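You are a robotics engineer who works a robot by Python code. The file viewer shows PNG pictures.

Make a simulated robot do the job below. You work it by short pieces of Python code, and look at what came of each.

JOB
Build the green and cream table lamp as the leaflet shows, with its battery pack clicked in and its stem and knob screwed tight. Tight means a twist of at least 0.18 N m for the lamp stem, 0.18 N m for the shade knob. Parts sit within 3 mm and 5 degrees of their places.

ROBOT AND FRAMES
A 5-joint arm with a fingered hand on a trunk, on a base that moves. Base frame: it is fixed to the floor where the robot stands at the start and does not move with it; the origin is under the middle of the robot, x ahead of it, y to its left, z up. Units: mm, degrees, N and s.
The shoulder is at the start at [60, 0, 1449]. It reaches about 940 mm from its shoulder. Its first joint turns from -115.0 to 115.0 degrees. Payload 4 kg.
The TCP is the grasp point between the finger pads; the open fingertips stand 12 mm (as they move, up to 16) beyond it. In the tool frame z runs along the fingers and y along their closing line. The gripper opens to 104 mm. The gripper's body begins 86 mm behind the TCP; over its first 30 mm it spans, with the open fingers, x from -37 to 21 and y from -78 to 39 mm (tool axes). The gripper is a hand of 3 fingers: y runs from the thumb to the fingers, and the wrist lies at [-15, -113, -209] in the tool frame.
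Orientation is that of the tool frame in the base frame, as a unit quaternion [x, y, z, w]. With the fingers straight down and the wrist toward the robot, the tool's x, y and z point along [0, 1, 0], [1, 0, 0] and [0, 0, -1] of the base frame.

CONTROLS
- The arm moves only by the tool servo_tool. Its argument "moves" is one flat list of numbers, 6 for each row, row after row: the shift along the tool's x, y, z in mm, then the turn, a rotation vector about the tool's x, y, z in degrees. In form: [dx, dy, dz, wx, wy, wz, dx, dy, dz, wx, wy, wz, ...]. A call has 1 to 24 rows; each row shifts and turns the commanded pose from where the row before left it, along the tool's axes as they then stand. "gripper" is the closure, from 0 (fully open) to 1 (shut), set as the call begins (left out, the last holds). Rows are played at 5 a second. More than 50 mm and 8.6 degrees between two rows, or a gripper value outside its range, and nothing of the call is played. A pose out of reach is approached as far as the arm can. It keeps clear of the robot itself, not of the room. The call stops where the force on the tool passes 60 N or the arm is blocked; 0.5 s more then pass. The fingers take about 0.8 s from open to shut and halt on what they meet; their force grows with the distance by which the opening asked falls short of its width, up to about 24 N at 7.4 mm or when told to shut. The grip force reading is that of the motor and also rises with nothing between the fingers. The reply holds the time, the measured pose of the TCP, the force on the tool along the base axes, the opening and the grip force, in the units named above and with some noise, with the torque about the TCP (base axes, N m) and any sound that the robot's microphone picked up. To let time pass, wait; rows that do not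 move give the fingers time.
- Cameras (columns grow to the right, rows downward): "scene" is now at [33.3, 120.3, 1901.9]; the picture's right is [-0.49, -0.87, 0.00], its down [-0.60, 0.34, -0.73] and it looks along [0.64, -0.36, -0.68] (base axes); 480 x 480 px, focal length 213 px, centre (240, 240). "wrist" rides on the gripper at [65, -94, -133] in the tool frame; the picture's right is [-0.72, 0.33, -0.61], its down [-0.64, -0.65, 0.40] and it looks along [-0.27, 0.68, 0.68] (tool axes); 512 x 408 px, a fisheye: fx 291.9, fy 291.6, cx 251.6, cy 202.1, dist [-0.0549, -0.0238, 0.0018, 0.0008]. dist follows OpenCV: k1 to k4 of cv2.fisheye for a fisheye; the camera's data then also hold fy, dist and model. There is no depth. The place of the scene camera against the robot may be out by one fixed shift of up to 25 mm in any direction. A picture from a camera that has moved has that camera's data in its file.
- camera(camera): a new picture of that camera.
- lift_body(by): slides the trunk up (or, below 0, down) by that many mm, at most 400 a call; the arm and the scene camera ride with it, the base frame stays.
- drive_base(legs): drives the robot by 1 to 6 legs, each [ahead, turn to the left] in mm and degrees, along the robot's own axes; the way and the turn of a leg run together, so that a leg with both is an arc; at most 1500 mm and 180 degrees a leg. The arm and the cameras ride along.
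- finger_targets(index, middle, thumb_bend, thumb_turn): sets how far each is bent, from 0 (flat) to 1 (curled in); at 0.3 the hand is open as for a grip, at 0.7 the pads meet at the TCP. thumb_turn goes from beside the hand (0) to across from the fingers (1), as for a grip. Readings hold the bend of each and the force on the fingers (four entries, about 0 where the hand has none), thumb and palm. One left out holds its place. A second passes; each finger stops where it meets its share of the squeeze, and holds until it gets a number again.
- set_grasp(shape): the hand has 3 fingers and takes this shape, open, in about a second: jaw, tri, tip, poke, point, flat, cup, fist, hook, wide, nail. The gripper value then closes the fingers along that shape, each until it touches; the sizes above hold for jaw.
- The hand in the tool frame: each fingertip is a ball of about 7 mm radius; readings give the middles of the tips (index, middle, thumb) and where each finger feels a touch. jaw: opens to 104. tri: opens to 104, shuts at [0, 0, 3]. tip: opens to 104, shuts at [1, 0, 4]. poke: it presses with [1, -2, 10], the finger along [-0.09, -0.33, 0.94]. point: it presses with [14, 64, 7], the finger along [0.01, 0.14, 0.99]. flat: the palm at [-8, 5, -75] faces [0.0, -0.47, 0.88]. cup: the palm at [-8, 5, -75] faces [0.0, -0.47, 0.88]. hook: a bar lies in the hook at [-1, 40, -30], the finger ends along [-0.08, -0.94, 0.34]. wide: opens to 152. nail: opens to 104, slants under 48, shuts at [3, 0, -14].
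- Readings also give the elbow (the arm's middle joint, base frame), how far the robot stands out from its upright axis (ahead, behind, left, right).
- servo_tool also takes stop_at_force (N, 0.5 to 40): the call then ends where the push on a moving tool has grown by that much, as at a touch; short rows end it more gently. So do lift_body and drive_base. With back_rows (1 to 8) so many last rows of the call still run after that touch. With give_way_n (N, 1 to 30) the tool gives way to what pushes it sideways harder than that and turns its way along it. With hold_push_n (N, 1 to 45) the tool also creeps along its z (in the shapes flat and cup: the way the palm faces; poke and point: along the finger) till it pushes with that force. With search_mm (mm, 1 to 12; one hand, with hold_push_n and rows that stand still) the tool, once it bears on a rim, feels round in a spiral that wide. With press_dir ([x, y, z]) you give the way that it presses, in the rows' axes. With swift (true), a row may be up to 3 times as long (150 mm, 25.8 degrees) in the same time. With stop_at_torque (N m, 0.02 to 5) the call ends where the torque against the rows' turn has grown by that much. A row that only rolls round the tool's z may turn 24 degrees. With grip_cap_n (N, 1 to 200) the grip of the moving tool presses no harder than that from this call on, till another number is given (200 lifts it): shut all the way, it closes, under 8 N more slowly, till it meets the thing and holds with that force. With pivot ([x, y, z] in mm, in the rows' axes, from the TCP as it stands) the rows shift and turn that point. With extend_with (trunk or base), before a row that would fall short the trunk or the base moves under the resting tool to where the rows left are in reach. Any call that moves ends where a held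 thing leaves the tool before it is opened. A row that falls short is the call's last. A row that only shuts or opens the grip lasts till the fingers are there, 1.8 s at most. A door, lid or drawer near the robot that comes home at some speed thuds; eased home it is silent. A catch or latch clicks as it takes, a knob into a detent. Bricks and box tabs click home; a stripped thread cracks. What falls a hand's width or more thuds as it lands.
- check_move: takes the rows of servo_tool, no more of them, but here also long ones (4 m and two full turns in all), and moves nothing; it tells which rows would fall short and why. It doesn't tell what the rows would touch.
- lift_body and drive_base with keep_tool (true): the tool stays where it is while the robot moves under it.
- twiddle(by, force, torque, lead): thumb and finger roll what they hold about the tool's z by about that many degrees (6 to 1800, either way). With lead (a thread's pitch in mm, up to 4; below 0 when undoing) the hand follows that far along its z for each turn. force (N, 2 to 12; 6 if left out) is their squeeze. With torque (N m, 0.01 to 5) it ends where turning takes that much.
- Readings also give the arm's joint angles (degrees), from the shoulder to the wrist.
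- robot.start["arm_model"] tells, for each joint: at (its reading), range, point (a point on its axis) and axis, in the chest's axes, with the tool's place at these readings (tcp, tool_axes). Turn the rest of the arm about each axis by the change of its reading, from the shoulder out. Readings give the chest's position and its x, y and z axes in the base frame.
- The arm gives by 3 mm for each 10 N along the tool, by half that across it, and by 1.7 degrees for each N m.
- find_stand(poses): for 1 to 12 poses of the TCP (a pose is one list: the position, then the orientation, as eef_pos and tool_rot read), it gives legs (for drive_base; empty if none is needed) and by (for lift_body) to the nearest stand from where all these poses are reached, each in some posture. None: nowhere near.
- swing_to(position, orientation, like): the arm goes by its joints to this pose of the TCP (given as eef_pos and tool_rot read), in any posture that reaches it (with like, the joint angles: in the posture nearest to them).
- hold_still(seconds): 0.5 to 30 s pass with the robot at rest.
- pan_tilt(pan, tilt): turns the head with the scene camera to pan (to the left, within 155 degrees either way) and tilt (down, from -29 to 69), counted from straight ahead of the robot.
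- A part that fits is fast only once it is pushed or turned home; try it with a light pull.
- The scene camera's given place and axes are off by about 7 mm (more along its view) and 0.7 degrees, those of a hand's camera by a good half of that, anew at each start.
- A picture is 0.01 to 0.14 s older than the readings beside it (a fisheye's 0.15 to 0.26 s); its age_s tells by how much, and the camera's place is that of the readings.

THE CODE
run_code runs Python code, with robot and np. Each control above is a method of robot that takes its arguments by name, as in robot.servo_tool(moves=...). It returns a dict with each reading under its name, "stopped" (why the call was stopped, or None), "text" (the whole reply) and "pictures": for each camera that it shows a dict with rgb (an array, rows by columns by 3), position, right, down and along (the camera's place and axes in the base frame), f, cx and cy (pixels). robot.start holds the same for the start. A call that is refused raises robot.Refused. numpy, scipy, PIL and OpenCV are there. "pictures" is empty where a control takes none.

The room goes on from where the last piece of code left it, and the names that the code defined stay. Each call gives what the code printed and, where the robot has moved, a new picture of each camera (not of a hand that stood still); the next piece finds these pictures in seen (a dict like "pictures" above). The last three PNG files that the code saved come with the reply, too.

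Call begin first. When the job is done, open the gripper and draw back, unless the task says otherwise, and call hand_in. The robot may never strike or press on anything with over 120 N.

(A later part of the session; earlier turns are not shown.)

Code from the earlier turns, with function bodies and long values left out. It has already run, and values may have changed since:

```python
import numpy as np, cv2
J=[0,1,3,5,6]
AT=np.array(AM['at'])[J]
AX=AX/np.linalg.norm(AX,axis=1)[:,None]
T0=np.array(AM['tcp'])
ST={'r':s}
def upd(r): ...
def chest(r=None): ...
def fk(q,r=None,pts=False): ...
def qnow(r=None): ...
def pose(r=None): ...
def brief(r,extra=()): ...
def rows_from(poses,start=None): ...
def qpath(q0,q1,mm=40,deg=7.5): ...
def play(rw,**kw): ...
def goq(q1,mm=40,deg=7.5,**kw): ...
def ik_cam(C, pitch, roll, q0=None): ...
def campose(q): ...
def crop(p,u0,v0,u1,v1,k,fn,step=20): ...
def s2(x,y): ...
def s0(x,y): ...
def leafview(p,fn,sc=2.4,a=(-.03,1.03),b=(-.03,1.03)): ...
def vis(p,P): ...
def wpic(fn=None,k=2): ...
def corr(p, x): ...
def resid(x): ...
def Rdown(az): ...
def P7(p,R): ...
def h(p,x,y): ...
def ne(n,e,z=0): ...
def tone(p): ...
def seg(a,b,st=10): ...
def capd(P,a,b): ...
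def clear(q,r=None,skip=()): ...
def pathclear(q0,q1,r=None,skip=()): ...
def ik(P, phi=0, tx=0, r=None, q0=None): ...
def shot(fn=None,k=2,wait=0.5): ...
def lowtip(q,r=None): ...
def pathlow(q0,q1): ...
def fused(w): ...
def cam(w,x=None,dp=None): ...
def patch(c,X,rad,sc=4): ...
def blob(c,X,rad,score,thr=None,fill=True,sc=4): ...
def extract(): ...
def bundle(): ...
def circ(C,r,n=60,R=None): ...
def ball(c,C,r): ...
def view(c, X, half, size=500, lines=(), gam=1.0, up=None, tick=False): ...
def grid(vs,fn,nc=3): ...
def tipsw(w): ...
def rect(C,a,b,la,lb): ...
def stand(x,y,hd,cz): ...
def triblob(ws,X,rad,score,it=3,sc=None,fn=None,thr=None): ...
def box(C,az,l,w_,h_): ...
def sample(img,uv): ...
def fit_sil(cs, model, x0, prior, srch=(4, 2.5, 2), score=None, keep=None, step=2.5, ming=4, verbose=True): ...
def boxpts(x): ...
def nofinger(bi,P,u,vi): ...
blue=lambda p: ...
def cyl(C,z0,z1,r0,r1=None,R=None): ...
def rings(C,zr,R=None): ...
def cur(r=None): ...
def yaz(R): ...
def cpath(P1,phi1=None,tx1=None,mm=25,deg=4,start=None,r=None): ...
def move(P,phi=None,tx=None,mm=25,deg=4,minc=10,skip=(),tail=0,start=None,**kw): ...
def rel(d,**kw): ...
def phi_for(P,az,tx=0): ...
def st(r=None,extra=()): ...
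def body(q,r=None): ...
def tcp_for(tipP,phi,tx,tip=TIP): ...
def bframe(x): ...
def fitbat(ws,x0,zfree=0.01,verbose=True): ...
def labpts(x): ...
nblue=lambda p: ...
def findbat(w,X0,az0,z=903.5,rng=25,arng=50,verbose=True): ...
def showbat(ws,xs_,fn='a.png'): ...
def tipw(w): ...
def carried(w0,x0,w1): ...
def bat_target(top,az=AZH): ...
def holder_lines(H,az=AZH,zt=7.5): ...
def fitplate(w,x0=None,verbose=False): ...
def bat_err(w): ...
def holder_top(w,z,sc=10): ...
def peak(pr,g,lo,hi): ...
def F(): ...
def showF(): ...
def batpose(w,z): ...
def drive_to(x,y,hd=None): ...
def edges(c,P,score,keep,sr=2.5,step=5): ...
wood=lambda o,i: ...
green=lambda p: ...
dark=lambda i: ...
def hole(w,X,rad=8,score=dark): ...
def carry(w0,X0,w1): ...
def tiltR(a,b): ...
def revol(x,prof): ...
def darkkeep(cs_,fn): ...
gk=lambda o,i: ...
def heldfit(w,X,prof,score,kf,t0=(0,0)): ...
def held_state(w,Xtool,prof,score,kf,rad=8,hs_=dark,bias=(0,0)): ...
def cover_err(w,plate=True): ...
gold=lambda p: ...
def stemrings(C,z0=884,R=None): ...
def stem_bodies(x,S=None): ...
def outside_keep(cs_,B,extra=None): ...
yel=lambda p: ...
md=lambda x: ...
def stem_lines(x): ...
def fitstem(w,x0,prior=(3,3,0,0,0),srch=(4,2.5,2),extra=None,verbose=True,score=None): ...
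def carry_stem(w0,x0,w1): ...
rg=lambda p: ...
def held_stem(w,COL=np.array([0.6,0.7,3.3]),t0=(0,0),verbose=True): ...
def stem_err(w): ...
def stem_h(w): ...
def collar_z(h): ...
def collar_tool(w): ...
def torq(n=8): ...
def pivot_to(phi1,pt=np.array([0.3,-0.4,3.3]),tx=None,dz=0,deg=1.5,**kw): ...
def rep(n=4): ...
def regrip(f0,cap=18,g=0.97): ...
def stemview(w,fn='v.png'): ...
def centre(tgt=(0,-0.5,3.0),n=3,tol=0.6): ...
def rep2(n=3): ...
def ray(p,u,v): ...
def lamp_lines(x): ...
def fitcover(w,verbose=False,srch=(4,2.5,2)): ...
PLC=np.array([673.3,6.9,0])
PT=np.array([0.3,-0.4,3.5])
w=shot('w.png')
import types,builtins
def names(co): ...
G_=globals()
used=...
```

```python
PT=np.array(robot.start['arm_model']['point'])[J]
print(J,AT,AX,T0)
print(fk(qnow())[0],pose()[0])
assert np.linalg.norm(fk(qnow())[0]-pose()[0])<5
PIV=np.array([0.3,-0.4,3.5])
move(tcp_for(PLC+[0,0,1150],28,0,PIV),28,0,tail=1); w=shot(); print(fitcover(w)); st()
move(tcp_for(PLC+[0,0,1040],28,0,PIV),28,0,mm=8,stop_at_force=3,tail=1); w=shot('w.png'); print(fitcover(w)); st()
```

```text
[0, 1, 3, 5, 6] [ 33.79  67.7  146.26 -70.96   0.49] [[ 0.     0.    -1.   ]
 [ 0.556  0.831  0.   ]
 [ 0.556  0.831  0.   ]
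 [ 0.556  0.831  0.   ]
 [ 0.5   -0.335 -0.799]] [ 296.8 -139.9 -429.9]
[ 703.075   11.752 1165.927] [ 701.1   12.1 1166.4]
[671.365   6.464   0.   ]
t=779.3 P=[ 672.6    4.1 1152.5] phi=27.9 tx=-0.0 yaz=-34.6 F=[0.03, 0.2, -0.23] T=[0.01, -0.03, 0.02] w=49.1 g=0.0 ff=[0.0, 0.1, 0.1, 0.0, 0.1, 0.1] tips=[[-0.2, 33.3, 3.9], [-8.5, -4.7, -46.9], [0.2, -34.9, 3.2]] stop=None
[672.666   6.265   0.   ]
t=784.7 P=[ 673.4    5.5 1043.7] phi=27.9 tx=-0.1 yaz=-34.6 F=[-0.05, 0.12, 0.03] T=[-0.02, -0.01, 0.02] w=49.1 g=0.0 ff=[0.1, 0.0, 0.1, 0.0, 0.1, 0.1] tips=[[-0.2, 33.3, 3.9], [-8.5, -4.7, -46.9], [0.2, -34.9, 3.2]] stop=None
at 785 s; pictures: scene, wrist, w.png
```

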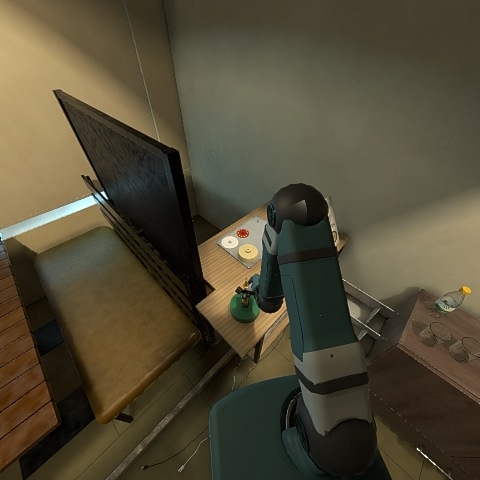

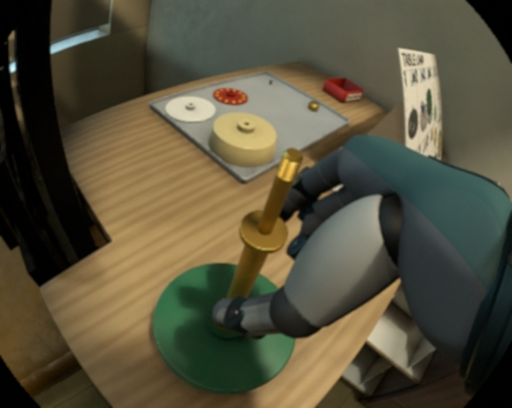

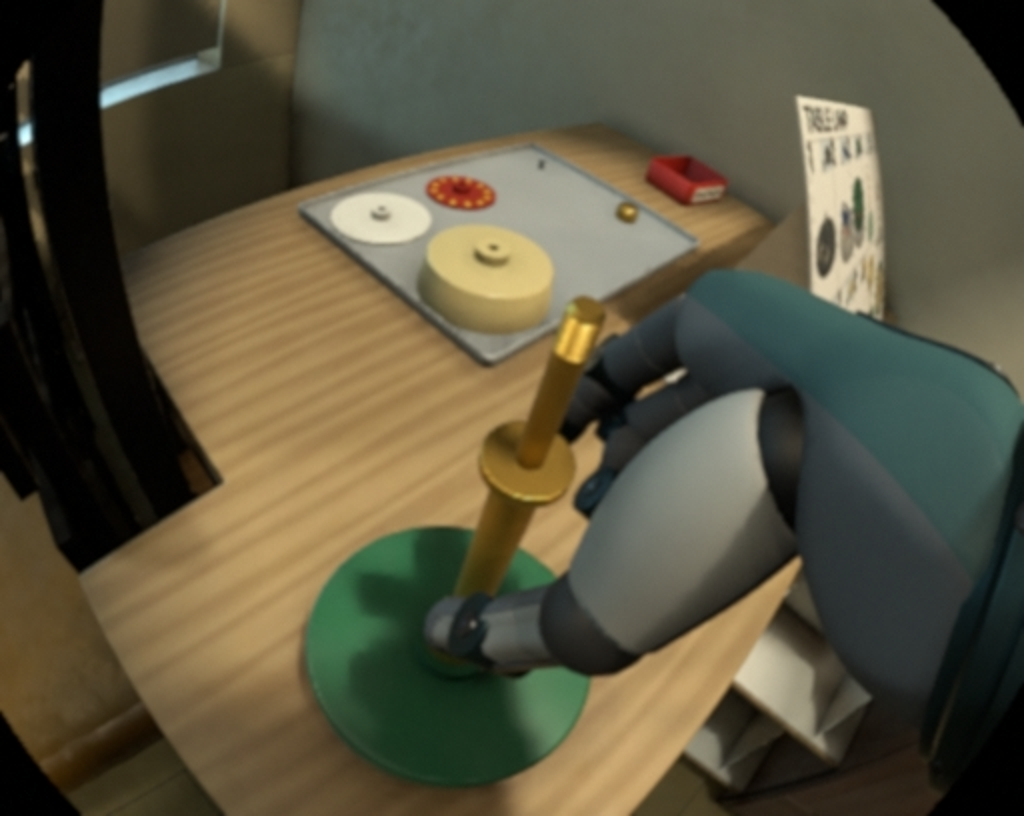

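```python
move(tcp_for(PLC+[0,0,957],28,0,PIV),28,0,mm=8,stop_at_force=3,tail=1); w=shot('w.png'); st()
def footview(w,fn='v.png',z=951):
    c=cam(w); x=np.array([PLC[0],PLC[1],939,0,0])
    v=view(c,np.r_[PLC[:2],z],45,600,stem_lines(x)+[ball(c,t,7) for t in tipsw(w)],gam=0.7)
    grid([v['rgb'],v],fn,2)
footview(w); print(fitcover(w,True))
```

```text
t=789.1 P=[673.1   4.1 960. ] phi=28.1 tx=-0.0 yaz=-34.9 F=[-0.48, 0.05, 0.04] T=[0.0, 0.0, -0.01] w=49.1 g=0.1 ff=[0.0, 0.0, 0.0, 0.1, 0.0, 0.0] tips=[[-0.2, 33.3, 3.9], [-8.5, -4.7, -46.9], [0.2, -34.9, 3.2]] stop=None
fit [674.27   5.41  68.84] sd [0.08 0.08 0.05] n 85 med 0.14
[674.271   5.406   0.   ]
at 789 s; pictures: scene, wrist, w.png, v.png
```

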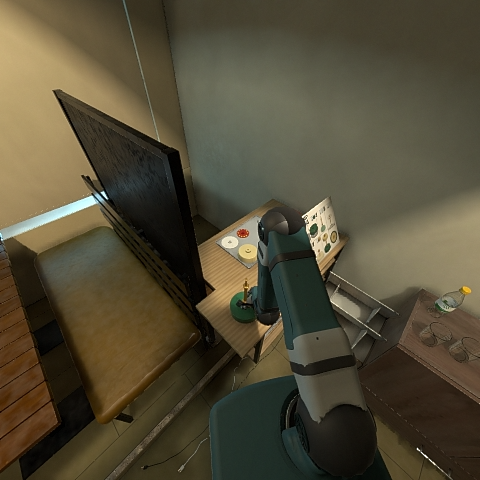

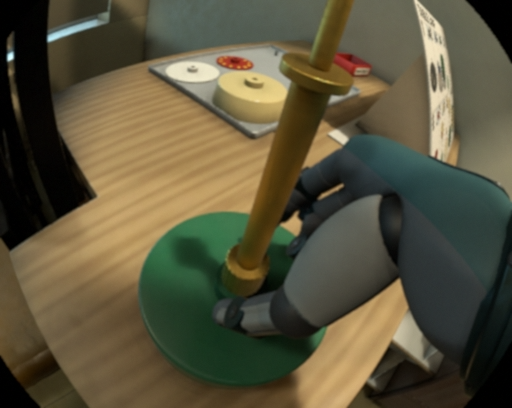

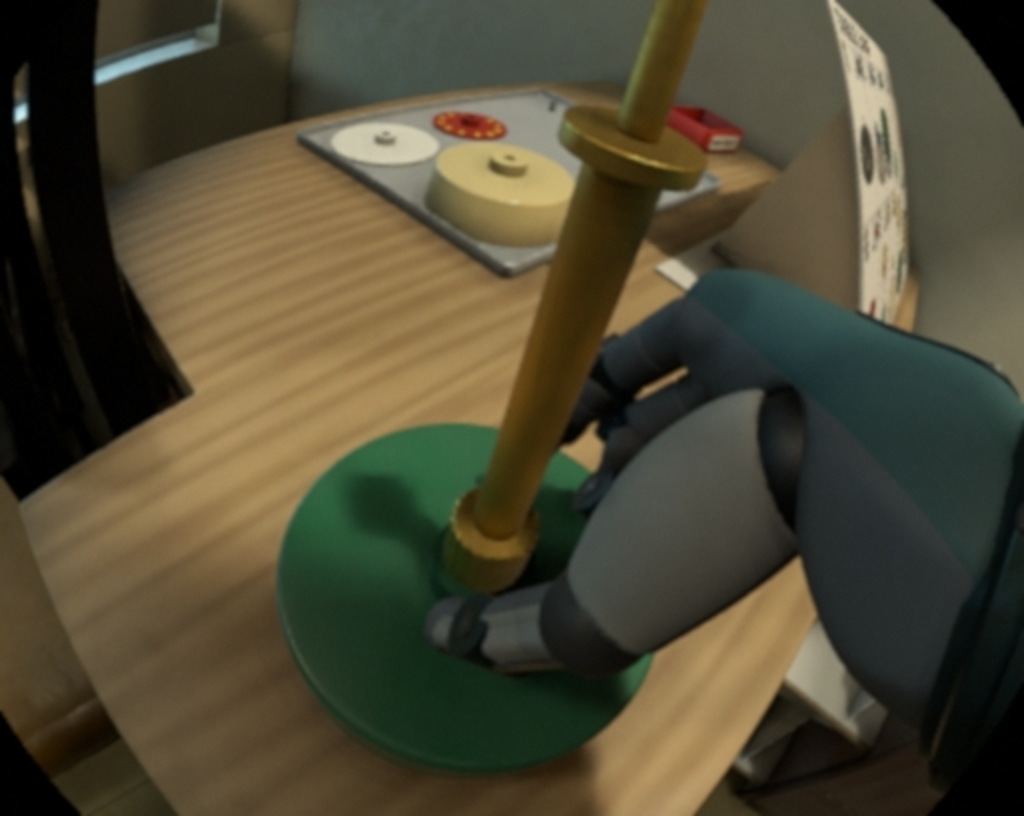

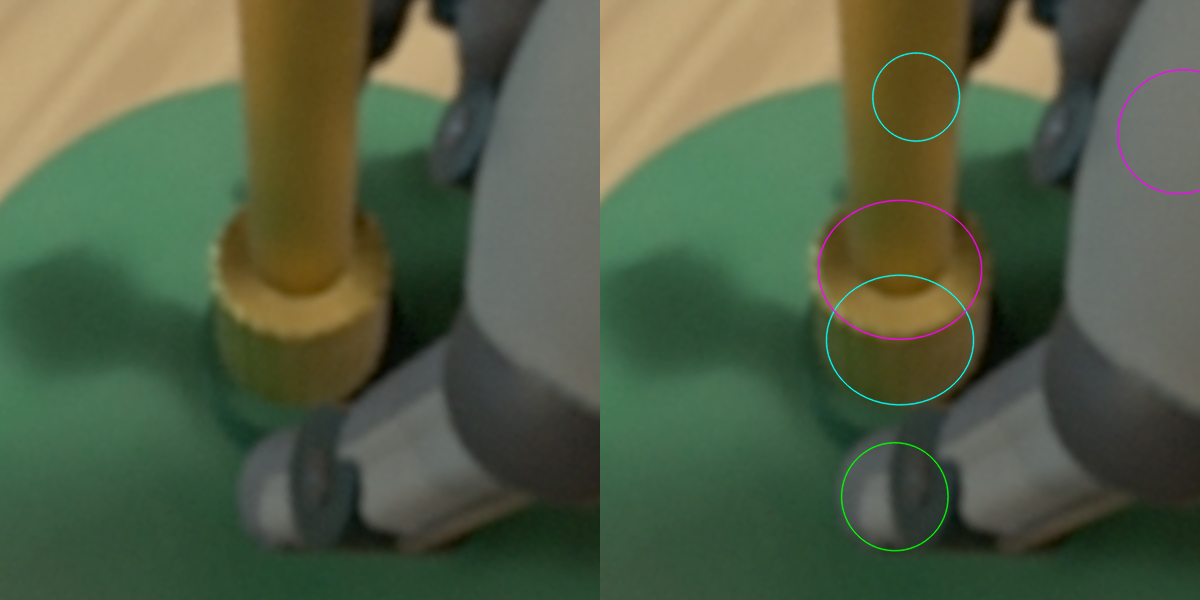

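```python
def axis_now(w):
    cc=fitcover(w); c=cam(w)
    y=fit_sil([c],lambda y:[cyl([y[0],y[1],0],975,1010,y[2])],[cc[0],cc[1],6.3],[1.5,1.5,.5],score=yel,keep=lambda bi,P,u,vi:(P[:,2]>975.5)&(P[:,2]<1009.5),step=1.5,verbose=False)
    return y
def cenfoot(z,pt=None,n=3,tol=0.6):
    pt=PIV if pt is None else pt
    for i in range(n):
        w=shot(); y=axis_now(w); p,R=cam(w)['fp']; d=np.r_[y[:2],z]-(p+R@pt); print('axis',y.round(1),'d',d.round(1),'d_tool',(R.T@d).round(1))
        if np.linalg.norm(d)<tol or i==n-1: break
        rel(d,tail=1,mm=3)
    return w
w=cenfoot(957)
robot.servo_tool(moves=[0]*6,gripper=0.7); robot.servo_tool(moves=[0]*12,gripper=0.83,grip_cap_n=4); rep2()
for i in range(5):
    rel([0,0,-1.6],tail=0); print(ST['r']['wrist_force'],end=' '); rep2(1)
```

```text
axis [674.4   5.9   6.6] d [0.4 0.3 0.4] d_tool [ 0.6  0.1 -0.1]
axis [674.2   6.6   6.6] d [ 0.5  0.1 -1.1] d_tool [-0.2  0.4  1.1]
axis [673.2   5.9   6.5] d [-0.6  0.1  1.1] d_tool [ 0.4 -0.6 -1.1]
phi=28.1 tx=0.1 yaz=-34.9 G=[673.1   5.3 956.1] T=[ 0.017 -0.01  -0.02 ] F=[-1.57  1.32 -0.18] ff=[3.0, 0.1, 0.1, 0.0, 4.9, 0.0] tips=[0.1, 16.7, 3.6],[0.4, -20.1, 3.5] touch=[[1.0, 11.1, 4.0], None, [-0.8, -14.4, 2.8]] 
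[-1.0, 0.0, 3.5] phi=28.2 tx=0.0 yaz=-34.9 G=[673.3   5.3 957. ] T=[0.01 0.02 0.02] F=[-1.33  0.22  3.33] ff=[3.7, 0.1, 0.0, 0.0, 5.0, 0.0] tips=[0.6, 16.1, 4.2],[0.9, -18.4, 3.2] touch=[[1.4, 12.7, 3.8], None, [1.2, -14.7, 2.5]] 
[-1.5, -0.5, 5.7] phi=28.3 tx=-0.1 yaz=-34.8 G=[673.2   5.3 956.6] T=[0.03 0.03 0.01] F=[-1.41 -0.46  3.74] ff=[4.1, 0.0, 0.1, 0.0, 4.9, 0.1] tips=[0.6, 16.1, 4.2],[0.9, -18.4, 3.2] touch=[[0.0, 11.7, 4.5], None, [0.8, -12.6, 2.5]] 
[-1.6, -0.1, 5.0] phi=28.2 tx=-0.0 yaz=-34.8 G=[673.7   6.1 954.6] T=[-0.01  0.02  0.01] F=[-1.33 -0.31  5.43] ff=[4.1, 0.0, 0.1, 0.1, 5.0, 0.1] tips=[0.6, 16.1, 4.2],[0.9, -18.4, 3.2] touch=[[0.7, 11.5, 4.2], None, [1.4, -14.0, 3.5]] 
[-2.4, 0.2, 5.9] phi=28.2 tx=-0.0 yaz=-34.9 G=[673.9   5.6 953. ] T=[ 0.03 -0.02  0.02] F=[-2.49  0.5   5.43] ff=[3.6, 0.0, 0.0, 0.1, 5.7, 0.0] tips=[0.6, 16.1, 4.2],[0.9, -18.4, 3.2] touch=[[1.4, 11.4, 3.9], None, [0.7, -13.9, 3.7]] 
[-1.3, -0.4, 4.9] phi=28.2 tx=-0.0 yaz=-34.8 G=[674.6   6.6 950.8] T=[-0.01  0.    0.02] F=[-1.23 -0.04  5.59] ff=[4.1, 0.0, 0.0, 0.1, 5.2, 0.0] tips=[0.6, 16.1, 4.2],[0.9, -18.4, 3.2] touch=[[0.9, 12.3, 4.1], None, [0.7, -13.3, 3.8]]
at 801 s; pictures: scene, wrist
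```

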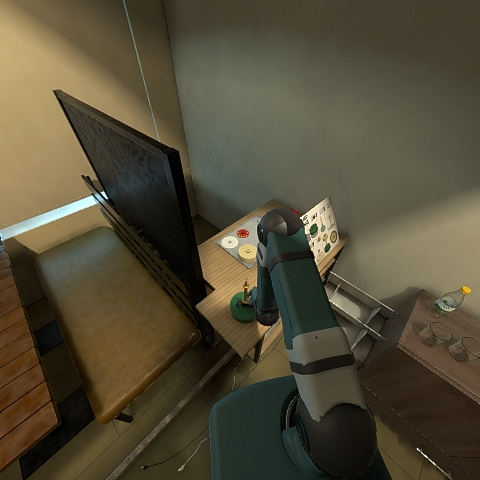

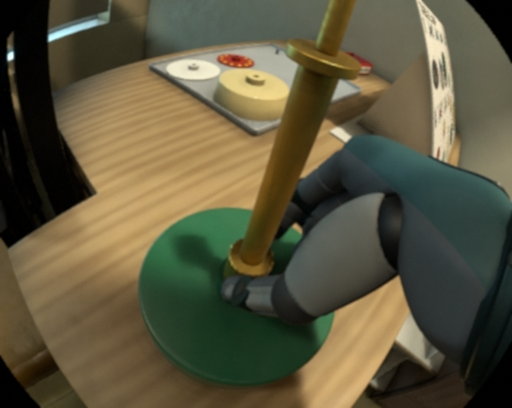

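```python
rel([0,0,2.0],tail=1); rep2(1)
for g in (0.83,0.86,0.89):
    r=upd(robot.servo_tool(moves=[0]*12,gripper=g,grip_cap_n=200 if g>0.83 else 12)); print(g,r['width'],r['grip_force']); T,Fm,G0=rep2(2)
    if r['grip_force']>22: break
w=shot(); footview(w); print(axis_now(w))
```

```text
phi=28.2 tx=0.0 yaz=-34.9 G=[673.6   6.5 951.6] T=[-0.01  0.01  0.04] F=[-0.86 -0.39  2.15] ff=[4.2, 0.0, 0.0, 0.1, 4.6, 0.0] tips=[0.6, 16.1, 4.2],[0.9, -18.4, 3.2] touch=[[0.7, 11.7, 4.3], None, [1.2, -13.1, 2.7]] 
0.83 21.2 11.2
phi=28.2 tx=0.0 yaz=-34.9 G=[673.6   6.6 951.4] T=[-0.015  0.03  -0.02 ] F=[-0.25  0.84  1.96] ff=[7.1, 0.0, 0.0, 0.0, 7.8, 0.0] tips=[1.5, 15.7, 3.9],[1.1, -19.2, 3.0] touch=[[0.9, 12.0, 3.4], None, [0.9, -12.9, 2.8]] 
0.86 20.3 22.0
phi=28.1 tx=0.0 yaz=-34.6 G=[672.9   8.5 952.2] T=[0.02 0.01 0.09] F=[-0.18  1.78  2.63] ff=[14.6, 0.0, 0.0, 0.0, 15.3, 0.0] tips=[0.0, 16.1, 4.1],[-0.9, -18.3, 2.9] touch=[[-0.2, 12.8, 4.4], None, [-0.5, -12.4, 3.1]] 
0.89 18.2 23.6
phi=28.1 tx=0.0 yaz=-34.6 G=[672.7   8.6 952. ] T=[-0.015 -0.035  0.13 ] F=[-0.24  0.69  2.42] ff=[21.1, 0.0, 0.1, 0.1, 21.6, 0.0] tips=[0.4, 16.4, 3.3],[-0.5, -16.8, 2.8] touch=[[-0.1, 12.7, 3.9], None, [0.3, -13.1, 2.4]] 
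[673.089   6.339   6.851]
at 808 s; pictures: scene, wrist, v.png
```

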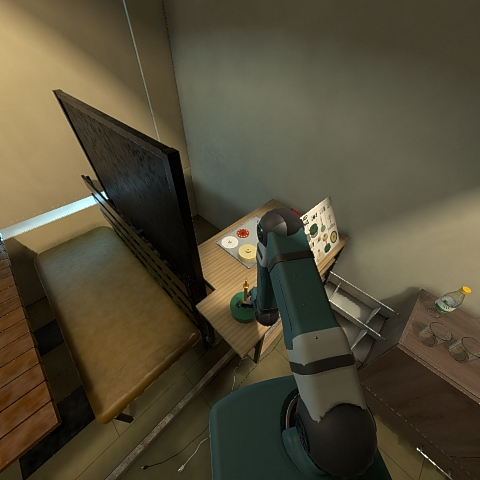

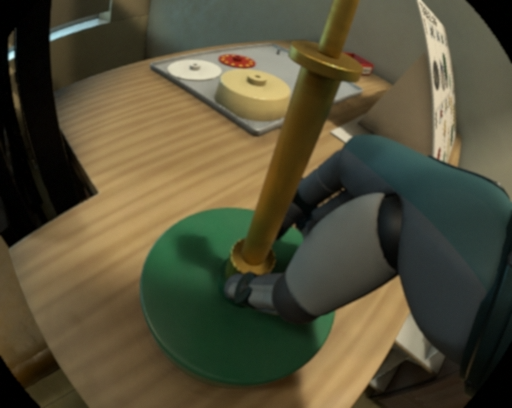

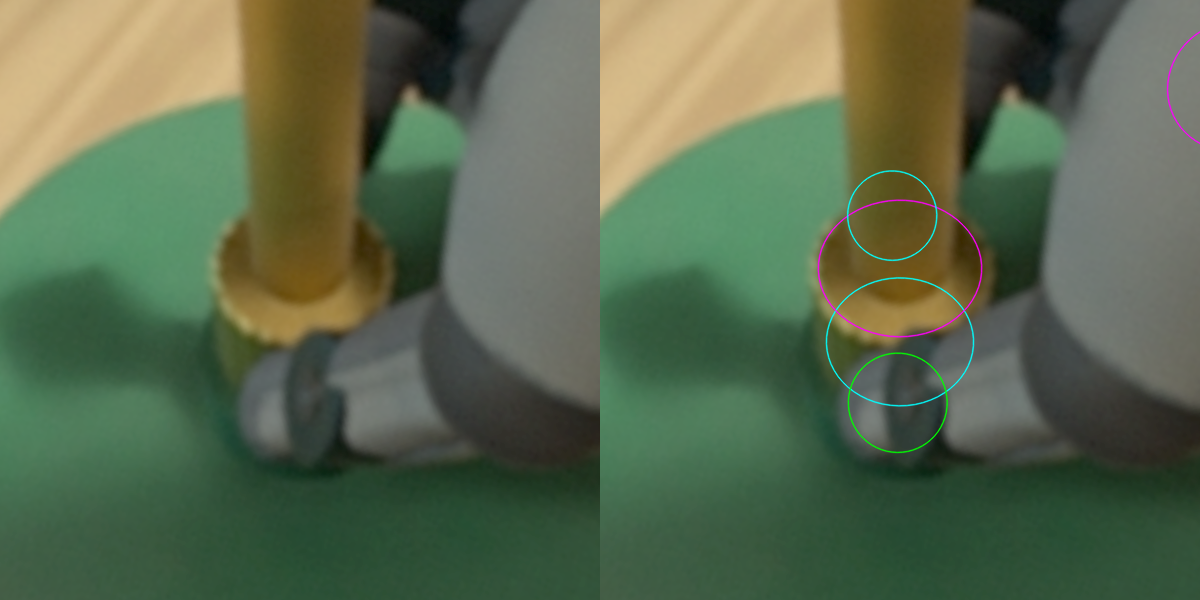

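```python
PIV2=np.array([0,-0.2,3.1])
for f in (30,32,34,36,38):
    pivot_to(f,pt=PIV2,deg=0.7); T,Fm,G=rep2(3)
    if np.linalg.norm(G-G0)>2.5 or np.linalg.norm(Fm[:2])>4 or T[2]>0.25: break
```

```text
phi=29.9 tx=0.1 yaz=-36.2 G=[673.8   6.3 952.7] T=[-0.017 -0.03   0.113] F=[-1.82 -0.55  1.58] ff=[22.1, 0.0, 0.1, 0.0, 23.7, 0.0] tips=[-0.5, 16.1, 3.7],[1.3, -17.2, 3.1] touch=[[0.1, 11.7, 4.5], None, [1.9, -13.2, 3.2]]
at 810 s; pictures: scene, wrist
```

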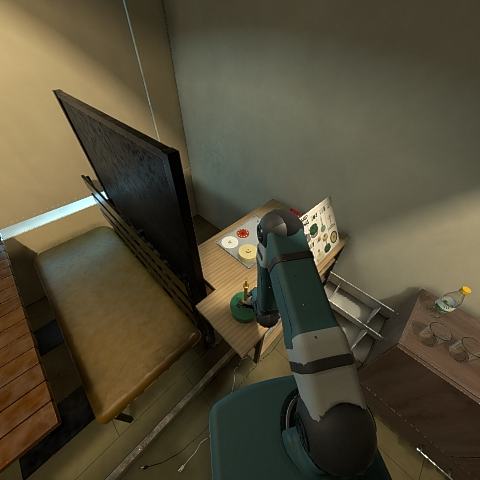

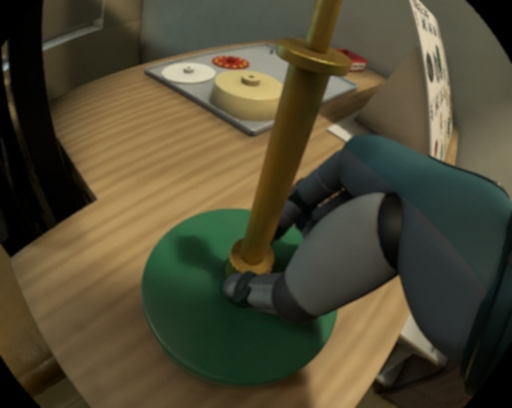

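```python
G0=np.array([673.4,7,952.2])
for f in (32,34,36,38,40):
    pivot_to(f,pt=PIV2,deg=0.7); T,Fm,G=rep2(3)
    if np.linalg.norm(G-G0)>3 or np.linalg.norm(Fm[:2])>4 or T[2]>0.25: break
```

```text
phi=31.9 tx=-0.2 yaz=-37.7 G=[675.1   8.5 950.5] T=[-0.03  -0.067  0.093] F=[0.04 3.57 1.22] ff=[16.9, 0.0, 0.0, 0.0, 19.6, 0.1] tips=[2.4, 15.0, 4.1],[3.7, -18.6, 3.7] touch=[[1.0, 10.6, 4.0], None, [3.5, -12.9, 2.6]] 
phi=34.0 tx=-0.1 yaz=-39.4 G=[675.3   8.1 950.4] T=[-0.053 -0.05   0.103] F=[2.86 8.19 1.78] ff=[16.6, 0.0, 0.0, 0.0, 19.3, 0.0] tips=[4.2, 13.4, 3.9],[3.5, -18.3, 3.4] touch=[[2.7, 9.9, 3.0], None, [2.6, -12.8, 3.4]]
at 816 s; pictures: scene, wrist
```

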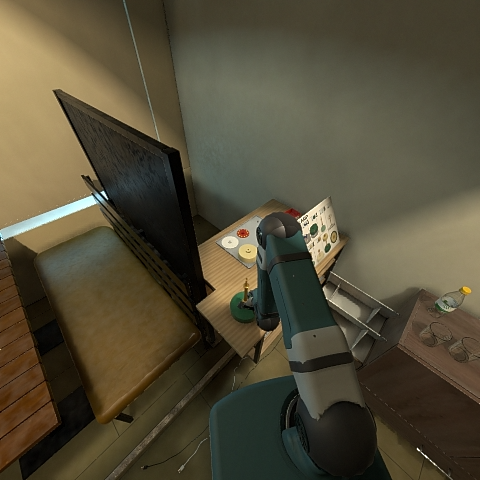

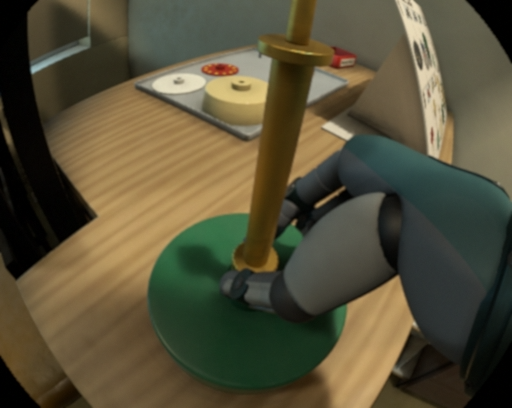

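```python
w=shot(); y=axis_now(w); print(y); PLC=np.r_[y[:2],0]; footview(w); p,R=cam(w)['fp']; print('foot in tool',R.T@(np.r_[y[:2],950.5]-p)); rep2(3); print(ST['r']['bend'],ST['r']['grip_force'],ST['r']['width'])
```

```text
[673.96    5.952   6.514]
foot in tool [-2.489 -0.711  1.573]
phi=34.0 tx=-0.1 yaz=-39.4 G=[676.8   7.7 949.4] T=[-0.003 -0.033  0.06 ] F=[2.78 8.56 1.42] ff=[18.6, 0.0, 0.0, 0.0, 21.2, 0.0] tips=[1.6, 14.2, 3.5],[3.2, -18.5, 2.5] touch=[[0.8, 10.2, 2.6], None, [3.3, -13.4, 3.3]] 
[0.65, 1.0, 0.63, 1.0] 20.8 17.9
at 818 s; pictures: scene, wrist, v.png
```

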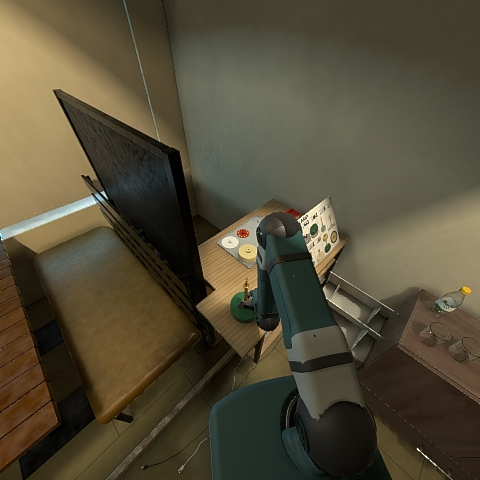

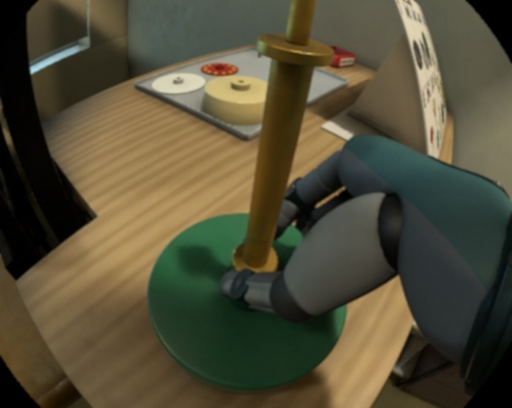

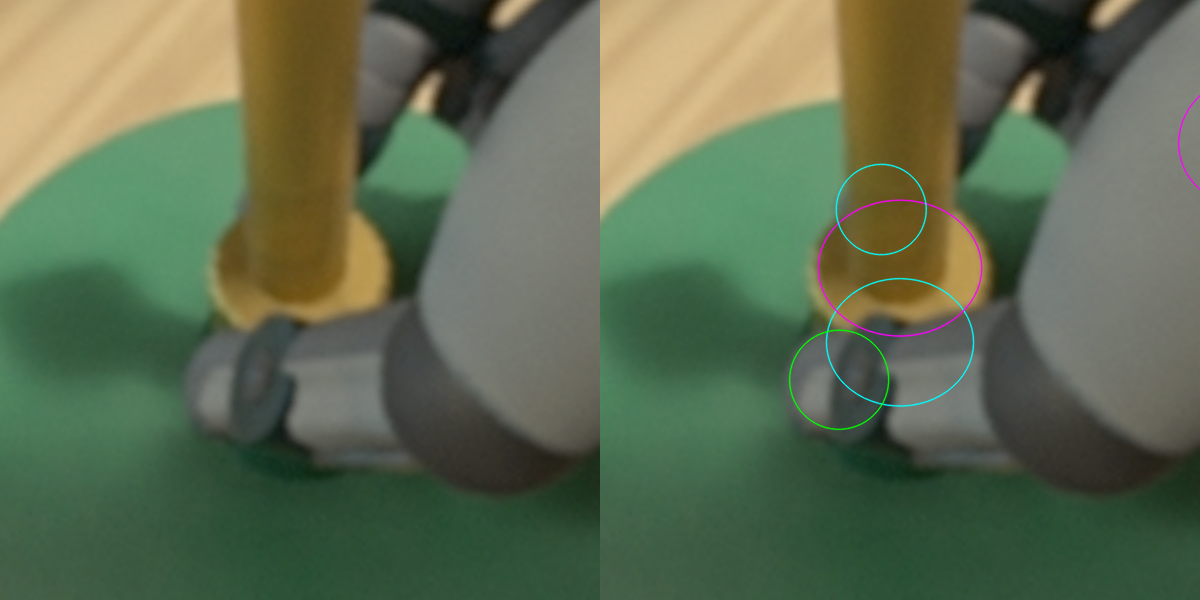

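```python
for g in (0.84,0.78,0.66):
    upd(robot.servo_tool(moves=[0]*6,gripper=g)); rep2(1)
pivot_to(26,pt=PIV2,deg=2)
w=cenfoot(954,pt=np.array([0.5,-0.8,3.3]),n=4)
robot.servo_tool(moves=[0]*6,gripper=0.74); robot.servo_tool(moves=[0]*12,gripper=0.85,grip_cap_n=10); rep2(1)
rel([0,0,-5],tail=0); print(ST['r']['wrist_force'])
for i in range(10): rep2(2)
w=shot(); footview(w); print(axis_now(w))
```

```text
phi=34.1 tx=0.1 yaz=-39.6 G=[675.9   8.3 950.4] T=[ 0.    0.01 -0.03] F=[1.36 4.54 2.57] ff=[4.5, 0.0, 0.1, 0.0, 7.2, 0.0] tips=[0.4, 15.7, 3.5],[1.8, -18.6, 3.1] touch=[[-0.6, 11.4, 2.4], None, [0.8, -14.0, 2.8]] 
phi=34.1 tx=0.2 yaz=-39.6 G=[675.9   8.  950.4] T=[-0.02 -0.05  0.02] F=[-0.03  0.44  0.44] ff=[0.0, 0.0, 0.0, 0.0, 0.2, 0.1] tips=[0.0, 18.6, 4.3],[1.2, -21.2, 5.0] touch=None 
phi=34.1 tx=0.2 yaz=-39.6 G=[675.9   8.  950.4] T=[-0.03 -0.02 -0.03] F=[-0.31  0.55 -0.13] ff=[0.1, 0.0, 0.1, 0.0, 0.0, 0.0] tips=[1.2, 24.8, 4.1],[0.0, -25.2, 3.4] touch=None 
axis [674.1   6.2   6.9] d [-0.8 -1.1  3. ] d_tool [ 0.1 -0.1 -3.3]
axis [674.    5.6   6.8] d [ 0.5 -0.3  0.7] d_tool [ 0.3  0.5 -0.6]
axis [673.7   5.9   6.9] d [ 0.5  0.4 -0.1] d_tool [0.5 0.2 0.4]
axis [674.    5.5   7. ] d [-0.3  0.3 -0.7] d_tool [-0.2 -0.4  0.7]
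phi=26.1 tx=0.2 yaz=-33.2 G=[673.    4.8 955.1] T=[0.   0.   0.02] F=[-2.49 -0.23  0.26] ff=[7.2, 0.1, 0.0, 0.0, 9.1, 0.0] tips=[-0.4, 15.7, 2.4],[-0.5, -18.1, 3.0] touch=[[0.8, 11.1, 3.9], None, [0.8, -14.0, 3.1]] 
[-4.5, -1.1, 7.6]
phi=26.3 tx=0.0 yaz=-33.2 G=[675.2   4.9 952.7] T=[0.02  0.015 0.045] F=[-3.86 -1.95  8.38] ff=[8.6, 0.0, 0.0, 0.1, 11.0, 0.0] tips=[-0.4, 15.7, 2.4],[-0.5, -18.1, 3.0] touch=[[0.9, 10.7, 4.1], None, [1.1, -13.8, 2.0]] 
phi=26.3 tx=0.0 yaz=-33.2 G=[675.3   4.9 952.7] T=[0.035 0.03  0.05 ] F=[-3.84 -2.26  8.06] ff=[8.6, 0.0, 0.0, 0.1, 10.8, 0.0] tips=[-0.4, 15.7, 2.4],[-0.5, -18.1, 3.0] touch=[[0.7, 11.8, 3.8], None, [1.6, -13.4, 2.9]] 
phi=26.3 tx=0.0 yaz=-33.2 G=[675.3   4.9 952.7] T=[0.02  0.015 0.015] F=[-3.78 -2.13  8.19] ff=[8.5, 0.0, 0.0, 0.0, 10.8, 0.1] tips=[-0.4, 15.7, 2.4],[-0.5, -18.1, 3.0] touch=[[0.8, 10.8, 4.2], None, [1.3, -13.8, 2.7]] 
phi=26.3 tx=0.0 yaz=-33.2 G=[675.3   4.9 952.7] T=[0.02  0.025 0.06 ] F=[-4.01 -2.12  7.98] ff=[8.5, 0.0, 0.0, 0.0, 10.8, 0.0] tips=[-0.4, 15.7, 2.4],[-0.5, -18.1, 3.0] touch=[[0.8, 10.4, 4.2], None, [0.8, -13.7, 2.6]] 
phi=26.3 tx=0.0 yaz=-33.2 G=[675.3   4.9 952.7] T=[0.025 0.045 0.035] F=[-3.74 -2.26  7.82] ff=[8.6, 0.1, 0.0, 0.0, 10.8, 0.1] tips=[-0.4, 15.7, 2.4],[-0.5, -18.1, 3.0] touch=[[1.2, 10.7, 3.8], None, [0.7, -14.2, 3.7]] 
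phi=26.3 tx=-0.0 yaz=-33.2 G=[675.4   4.9 952.4] T=[0.025 0.    0.05 ] F=[-3.64 -2.08  7.31] ff=[8.8, 0.0, 0.0, 0.0, 10.9, 0.0] tips=[1.0, 15.2, 1.8],[-0.4, -20.1, 2.1] touch=[[1.4, 11.2, 3.5], None, [1.1, -13.9, 3.2]] 
phi=26.3 tx=-0.0 yaz=-33.2 G=[675.4   4.9 952.4] T=[0.045 0.015 0.01 ] F=[-3.34 -1.55  7.11] ff=[8.9, 0.0, 0.1, 0.0, 11.1, 0.0] tips=[1.0, 15.2, 1.8],[-0.4, -20.1, 2.1] touch=[[0.6, 11.2, 3.1], None, [1.4, -14.6, 3.0]] 
phi=26.3 tx=0.0 yaz=-33.2 G=[675.4   4.9 952.4] T=[ 0.025 -0.005  0.015] F=[-3.34 -1.4   7.  ] ff=[8.9, 0.1, 0.0, 0.0, 11.0, 0.1] tips=[1.0, 15.2, 1.8],[-0.4, -20.1, 2.1] touch=[[1.7, 10.9, 3.1], None, [1.2, -13.9, 3.2]] 
phi=26.3 tx=0.0 yaz=-33.2 G=[675.4   4.9 952.4] T=[0.005 0.01  0.045] F=[-3.35 -1.58  7.09] ff=[8.9, 0.1, 0.0, 0.1, 11.0, 0.1] tips=[1.0, 15.2, 1.8],[-0.4, -20.1, 2.1] touch=[[1.5, 11.3, 3.7], None, [1.0, -13.5, 3.3]] 
phi=26.3 tx=0.0 yaz=-33.2 G=[675.4   4.9 952.4] T=[0.01  0.055 0.02 ] F=[-3.2  -1.36  7.16] ff=[8.1, 0.0, 0.0, 0.0, 10.9, 0.0] tips=[1.0, 15.2, 1.8],[-0.4, -20.1, 2.1] touch=[[1.2, 10.6, 3.2], None, [1.1, -13.5, 3.3]] 
[674.151   5.414   6.858]
at 842 s; pictures: scene, wrist, v.png
```

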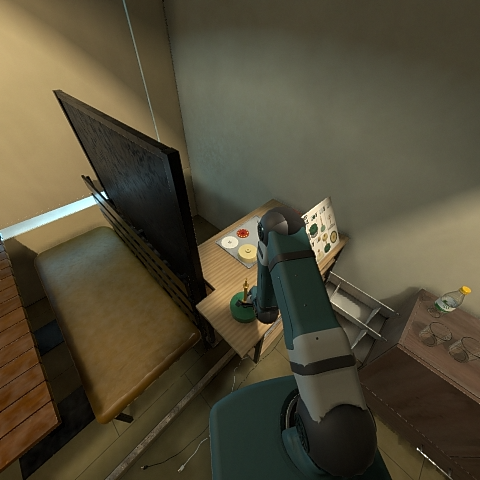

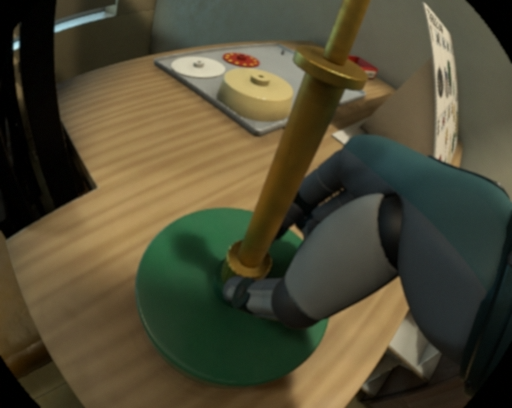

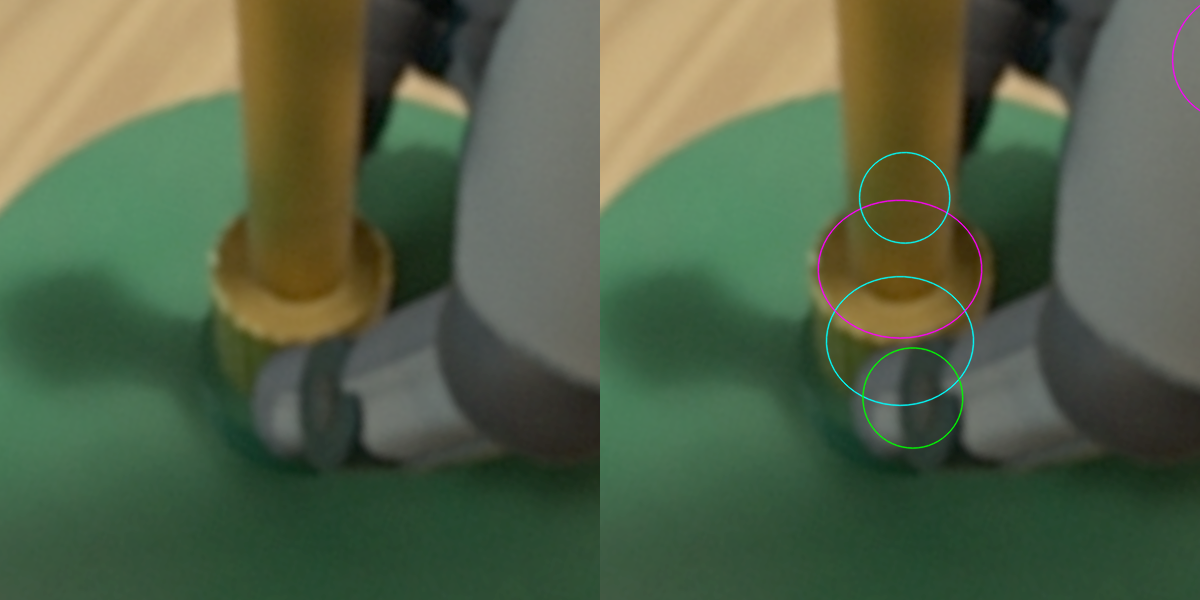

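```python
for g,cap in ((0.87,15),(0.89,200)):
    robot.servo_tool(moves=[0]*6,gripper=0.8); upd(robot.servo_tool(moves=[0]*6,gripper=0.68))
    w=cenfoot(957,pt=np.array([0.3,-0.8,3.3]),n=3,tol=0.8)
    robot.servo_tool(moves=[0]*6,gripper=0.74); robot.servo_tool(moves=[0]*12,gripper=0.82,grip_cap_n=5); robot.servo_tool(moves=[0]*12,gripper=g,grip_cap_n=cap); rep2(1)
    for i in range(6):
        rel([0,0,-2.5],tail=0); print(ST['r']['wrist_force'],end=' '); T,Fm,G=rep2(1)
        if G[2]<948 or np.linalg.norm(Fm[:2])>8: break
robot.servo_tool(moves=[0]*6,gripper=0.84); robot.servo_tool(moves=[0]*6,gripper=0.8); rep2(1)
```

```text
axis [673.6   5.6   6.9] d [0.8 0.1 2.5] d_tool [ 1.6  0.6 -2. ]
axis [674.2   5.9   6.6] d [-1.6  0.7  5.6] d_tool [ 2.2 -1.7 -5.1]
axis [673.9   5.2   6.7] d [-0.4 -0.  -0.5] d_tool [-0.4 -0.3  0.4]
phi=26.2 tx=0.1 yaz=-33.1 G=[674.    7.3 956.9] T=[0.03 0.01 0.05] F=[-1.76 -0.31  0.1 ] ff=[5.7, 0.0, 0.0, 0.0, 7.5, 0.0] tips=[1.5, 16.8, 4.0],[0.3, -18.9, 3.4] touch=[[0.0, 12.1, 3.0], None, [0.6, -13.9, 2.8]] 
[-1.0, -0.1, 2.7] phi=26.4 tx=0.0 yaz=-33.2 G=[673.2   4.7 956.4] T=[0.02 0.02 0.06] F=[-1.79  0.05  2.89] ff=[13.4, 0.1, 0.0, 0.0, 15.0, 0.0] tips=[1.1, 16.0, 3.5],[0.3, -18.9, 3.4] touch=[[1.5, 11.4, 3.1], None, [0.5, -14.2, 3.0]] 
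[-2.8, -1.9, 7.8] phi=26.3 tx=-0.0 yaz=-33.1 G=[673.6   6.3 955.7] T=[0.01 0.03 0.09] F=[-2.61 -1.4   7.  ] ff=[14.1, 0.1, 0.1, 0.0, 16.4, 0.0] tips=[1.1, 16.0, 3.5],[0.3, -18.9, 3.4] touch=[[-0.1, 11.2, 3.1], None, [0.8, -14.4, 2.5]] 
[-1.7, -1.6, 11.0] phi=26.4 tx=-0.1 yaz=-33.1 G=[673.8   5.6 954.9] T=[0.05 0.02 0.08] F=[-2.22 -1.97 11.48] ff=[14.8, 0.0, 0.0, 0.0, 16.5, 0.1] tips=[1.1, 16.0, 3.5],[1.3, -18.9, 3.8] touch=[[0.8, 12.1, 3.1], None, [2.4, -13.8, 3.3]] 
[-1.7, -1.7, 15.7] phi=26.5 tx=-0.2 yaz=-33.1 G=[672.1   6.6 954. ] T=[ 0.03 -0.03  0.09] F=[-2.16 -2.59 16.47] ff=[15.8, 0.0, 0.1, 0.1, 16.7, 0.0] tips=[1.8, 16.9, 2.8],[0.1, -18.2, 2.3] touch=[[0.6, 13.3, 3.7], None, [2.3, -12.3, 2.6]] 
[-2.4, -2.1, 20.8] phi=26.5 tx=-0.2 yaz=-33.1 G=[674.1   6.6 953.1] T=[ 0.05 -0.01  0.1 ] F=[-3.39 -2.04 19.79] ff=[16.4, 0.0, 0.0, 0.1, 18.8, 0.0] tips=[1.2, 15.9, 2.6],[0.1, -18.2, 2.3] touch=[[-0.1, 12.1, 3.2], None, [2.0, -14.0, 3.1]] 
[-0.1, 2.7, 10.7] phi=26.4 tx=-0.1 yaz=-33.1 G=[674.6   7.8 946.5] T=[ 0.04 -0.02  0.  ] F=[-0.17  3.79  9.98] ff=[12.9, 0.0, 0.0, 0.0, 15.6, 0.0] tips=[0.9, 15.4, 3.3],[2.7, -18.6, 3.9] touch=[[-0.1, 10.9, 2.0], None, [1.1, -14.3, 2.0]] 
axis [674.1   5.4   6.9] d [-1.5 -2.7  7.7] d_tool [ 0.7  0.3 -8.3]
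axis [673.9   5.3   7. ] d [1.2 1.7 6.9] d_tool [ 4.9  0.  -5.3]
axis [673.9   6.    6.9] d [ 0.8  0.3 -0.7] d_tool [0.3 0.5 0.9]
phi=26.2 tx=0.2 yaz=-33.5 G=[671.4   3.8 957.2] T=[0.   0.01 0.  ] F=[-3.21 -0.75  0.3 ] ff=[19.9, 0.0, 0.0, 0.0, 21.5, 0.1] tips=[0.3, 16.0, 3.7],[-0.5, -18.6, 2.6] touch=[[0.9, 11.9, 4.0], None, [0.4, -13.7, 2.8]] 
[-3.7, -2.6, 5.0] phi=26.3 tx=0.1 yaz=-33.2 G=[672.3   3.7 957.7] T=[ 0.01  0.01 -0.02] F=[-3.93 -2.19  5.13] ff=[21.6, 0.1, 0.0, 0.0, 23.5, 0.1] tips=[-0.2, 15.6, 2.3],[0.4, -16.1, 2.9] touch=[[1.4, 11.9, 3.5], None, [0.9, -13.1, 2.7]] 
[-3.9, -0.8, 9.2] phi=26.3 tx=-0.0 yaz=-33.2 G=[671.7   4.6 956. ] T=[ 0.01 -0.04  0.04] F=[-3.54 -1.64  9.38] ff=[21.1, 0.0, 0.0, 0.0, 23.9, 0.0] tips=[-0.2, 15.6, 2.3],[0.4, -16.1, 2.9] touch=[[0.6, 12.6, 3.9], None, [0.8, -13.1, 3.7]] 
[-3.0, -2.7, 13.0] phi=26.3 tx=-0.1 yaz=-33.3 G=[671.6   4.6 955.6] T=[0.02 0.01 0.  ] F=[-3.69 -3.44 12.05] ff=[22.2, 0.0, 0.0, 0.0, 24.2, 0.1] tips=[-0.2, 15.6, 2.3],[1.4, -17.1, 3.2] touch=[[0.8, 12.3, 3.7], None, [1.4, -13.3, 3.6]] 
[-5.0, -5.1, 15.6] phi=26.4 tx=-0.0 yaz=-33.4 G=[673.    4.1 954.2] T=[ 0.02 -0.04  0.05] F=[-4.74 -4.63 14.63] ff=[24.1, 0.0, 0.0, 0.0, 25.1, 0.0] tips=[-0.2, 15.6, 2.3],[1.4, -17.1, 3.2] touch=[[1.3, 12.0, 3.9], None, [1.4, -13.4, 2.4]] 
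[-3.6, -5.1, 15.2] phi=26.4 tx=-0.0 yaz=-33.4 G=[671.4   2.9 952.1] T=[0.02 0.   0.02] F=[-4.84 -5.49 15.27] ff=[24.5, 0.0, 0.0, 0.0, 25.0, 0.0] tips=[0.5, 15.3, 3.1],[1.4, -17.1, 3.2] touch=[[1.0, 12.3, 3.9], None, [2.1, -11.9, 2.8]] 
[-6.1, -7.4, 16.1] phi=26.4 tx=-0.0 yaz=-33.4 G=[671.8   3.5 951.3] T=[-0.01 -0.06 -0.04] F=[-5.97 -7.14 16.06] ff=[24.5, 0.0, 0.0, 0.2, 25.5, 0.0] tips=[0.5, 15.3, 3.1],[0.1, -16.2, 3.4] touch=[[1.9, 12.2, 3.3], None, [0.8, -13.0, 3.3]] 
phi=26.3 tx=-0.1 yaz=-33.5 G=[671.    4.1 950.9] T=[ 0.   -0.03  0.  ] F=[-0.63 -0.63  1.19] ff=[1.7, 0.1, 0.0, 0.0, 1.8, 0.1] tips=[-0.4, 17.2, 3.0],[-0.6, -19.5, 2.9] touch=[[1.3, 11.8, 4.1], None, [2.1, -12.1, 4.1]]
at 878 s; pictures: scene, wrist
```

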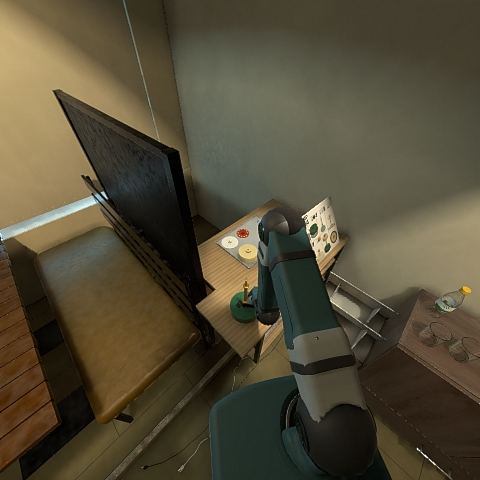

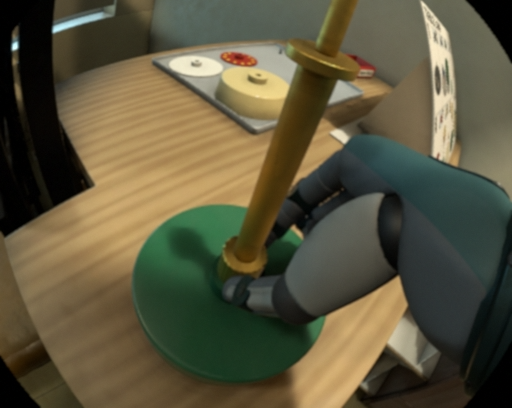

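```python
def footgrip(f0,cap=15,g=0.87,z=952):
    if ST['r']['width']<28:
        robot.servo_tool(moves=[0]*6,gripper=0.8); upd(robot.servo_tool(moves=[0]*6,gripper=0.68))
    pivot_to(f0,pt=PIV2,deg=2)
    w=cenfoot(z,pt=np.array([0.5,-1.2,3.3]),n=4,tol=0.8)
    robot.servo_tool(moves=[0]*6,gripper=0.74); robot.servo_tool(moves=[0]*12,gripper=0.82,grip_cap_n=5); robot.servo_tool(moves=[0]*24,gripper=g,grip_cap_n=cap); robot.hold_still(seconds=1)
    return rep2(2)
def stroke(fs,G0,Tmax=0.24,pt=PIV2,n=3):
    Tp=-1
    for f in fs:
        pivot_to(f,pt=pt,deg=0.8); T,Fm,G=rep2(n)
        if np.linalg.norm(G-G0)>3.5 or np.linalg.norm(Fm[:2])>5.5 or T[2]>Tmax or T[2]<Tp-0.05: break
        Tp=max(Tp,T[2])
T,Fm,G0=footgrip(24)
stroke((27,30,33,36,39,42,45),G0)
```

```text
axis [673.7   5.6   7.1] d [1.5 0.3 9.3] d_tool [ 4.7  1.1 -8.1]
axis [674.    5.9   7. ] d [0.2 0.5 1.1] d_tool [ 0.9 -0.1 -0.8]
axis [673.7   6.5   6.9] d [-1.1 -0.1 -0.9] d_tool [-1.  -0.8  0.6]
axis [673.2   5.9   7.1] d [ 0.5 -0.7 -0.1] d_tool [-0.3  0.7 -0.1]
phi=23.9 tx=0.0 yaz=-30.7 G=[672.6   5.9 951.9] T=[ 0.    -0.015  0.01 ] F=[-0.34 -0.28  0.21] ff=[13.7, 0.0, 0.0, 0.0, 13.7, 0.0] tips=[0.0, 15.2, 3.6],[0.3, -19.2, 3.0] touch=[[0.0, 12.4, 4.1], None, [-0.2, -13.8, 2.7]] 
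phi=27.0 tx=-0.0 yaz=-33.8 G=[672.4   5.7 952.1] T=[-0.03   0.023  0.063] F=[-1.38 -1.9   0.02] ff=[13.6, 0.0, 0.0, 0.0, 14.1, 0.0] tips=[0.0, 15.2, 3.6],[-1.1, -19.0, 2.5] touch=[[-0.7, 11.8, 3.9], None, [1.1, -14.2, 3.1]] 
phi=29.9 tx=0.3 yaz=-36.5 G=[672.6   5.4 953.6] T=[-0.02  -0.007  0.06 ] F=[-3.32 -3.01 -0.02] ff=[13.2, 0.1, 0.0, 0.1, 15.2, 0.1] tips=[0.0, 15.2, 3.6],[-1.1, -19.0, 2.5] touch=[[0.8, 12.2, 4.2], None, [0.7, -14.4, 4.0]] 
phi=33.1 tx=0.2 yaz=-38.9 G=[672.6   5.9 953.7] T=[-0.04   0.017  0.12 ] F=[-4.07 -4.21  0.09] ff=[13.4, 0.0, 0.1, 0.0, 15.6, 0.0] tips=[0.0, 15.2, 3.6],[-1.1, -19.0, 2.5] touch=[[1.1, 12.5, 3.7], None, [-0.4, -14.2, 2.9]]
at 898 s; pictures: scene, wrist
```

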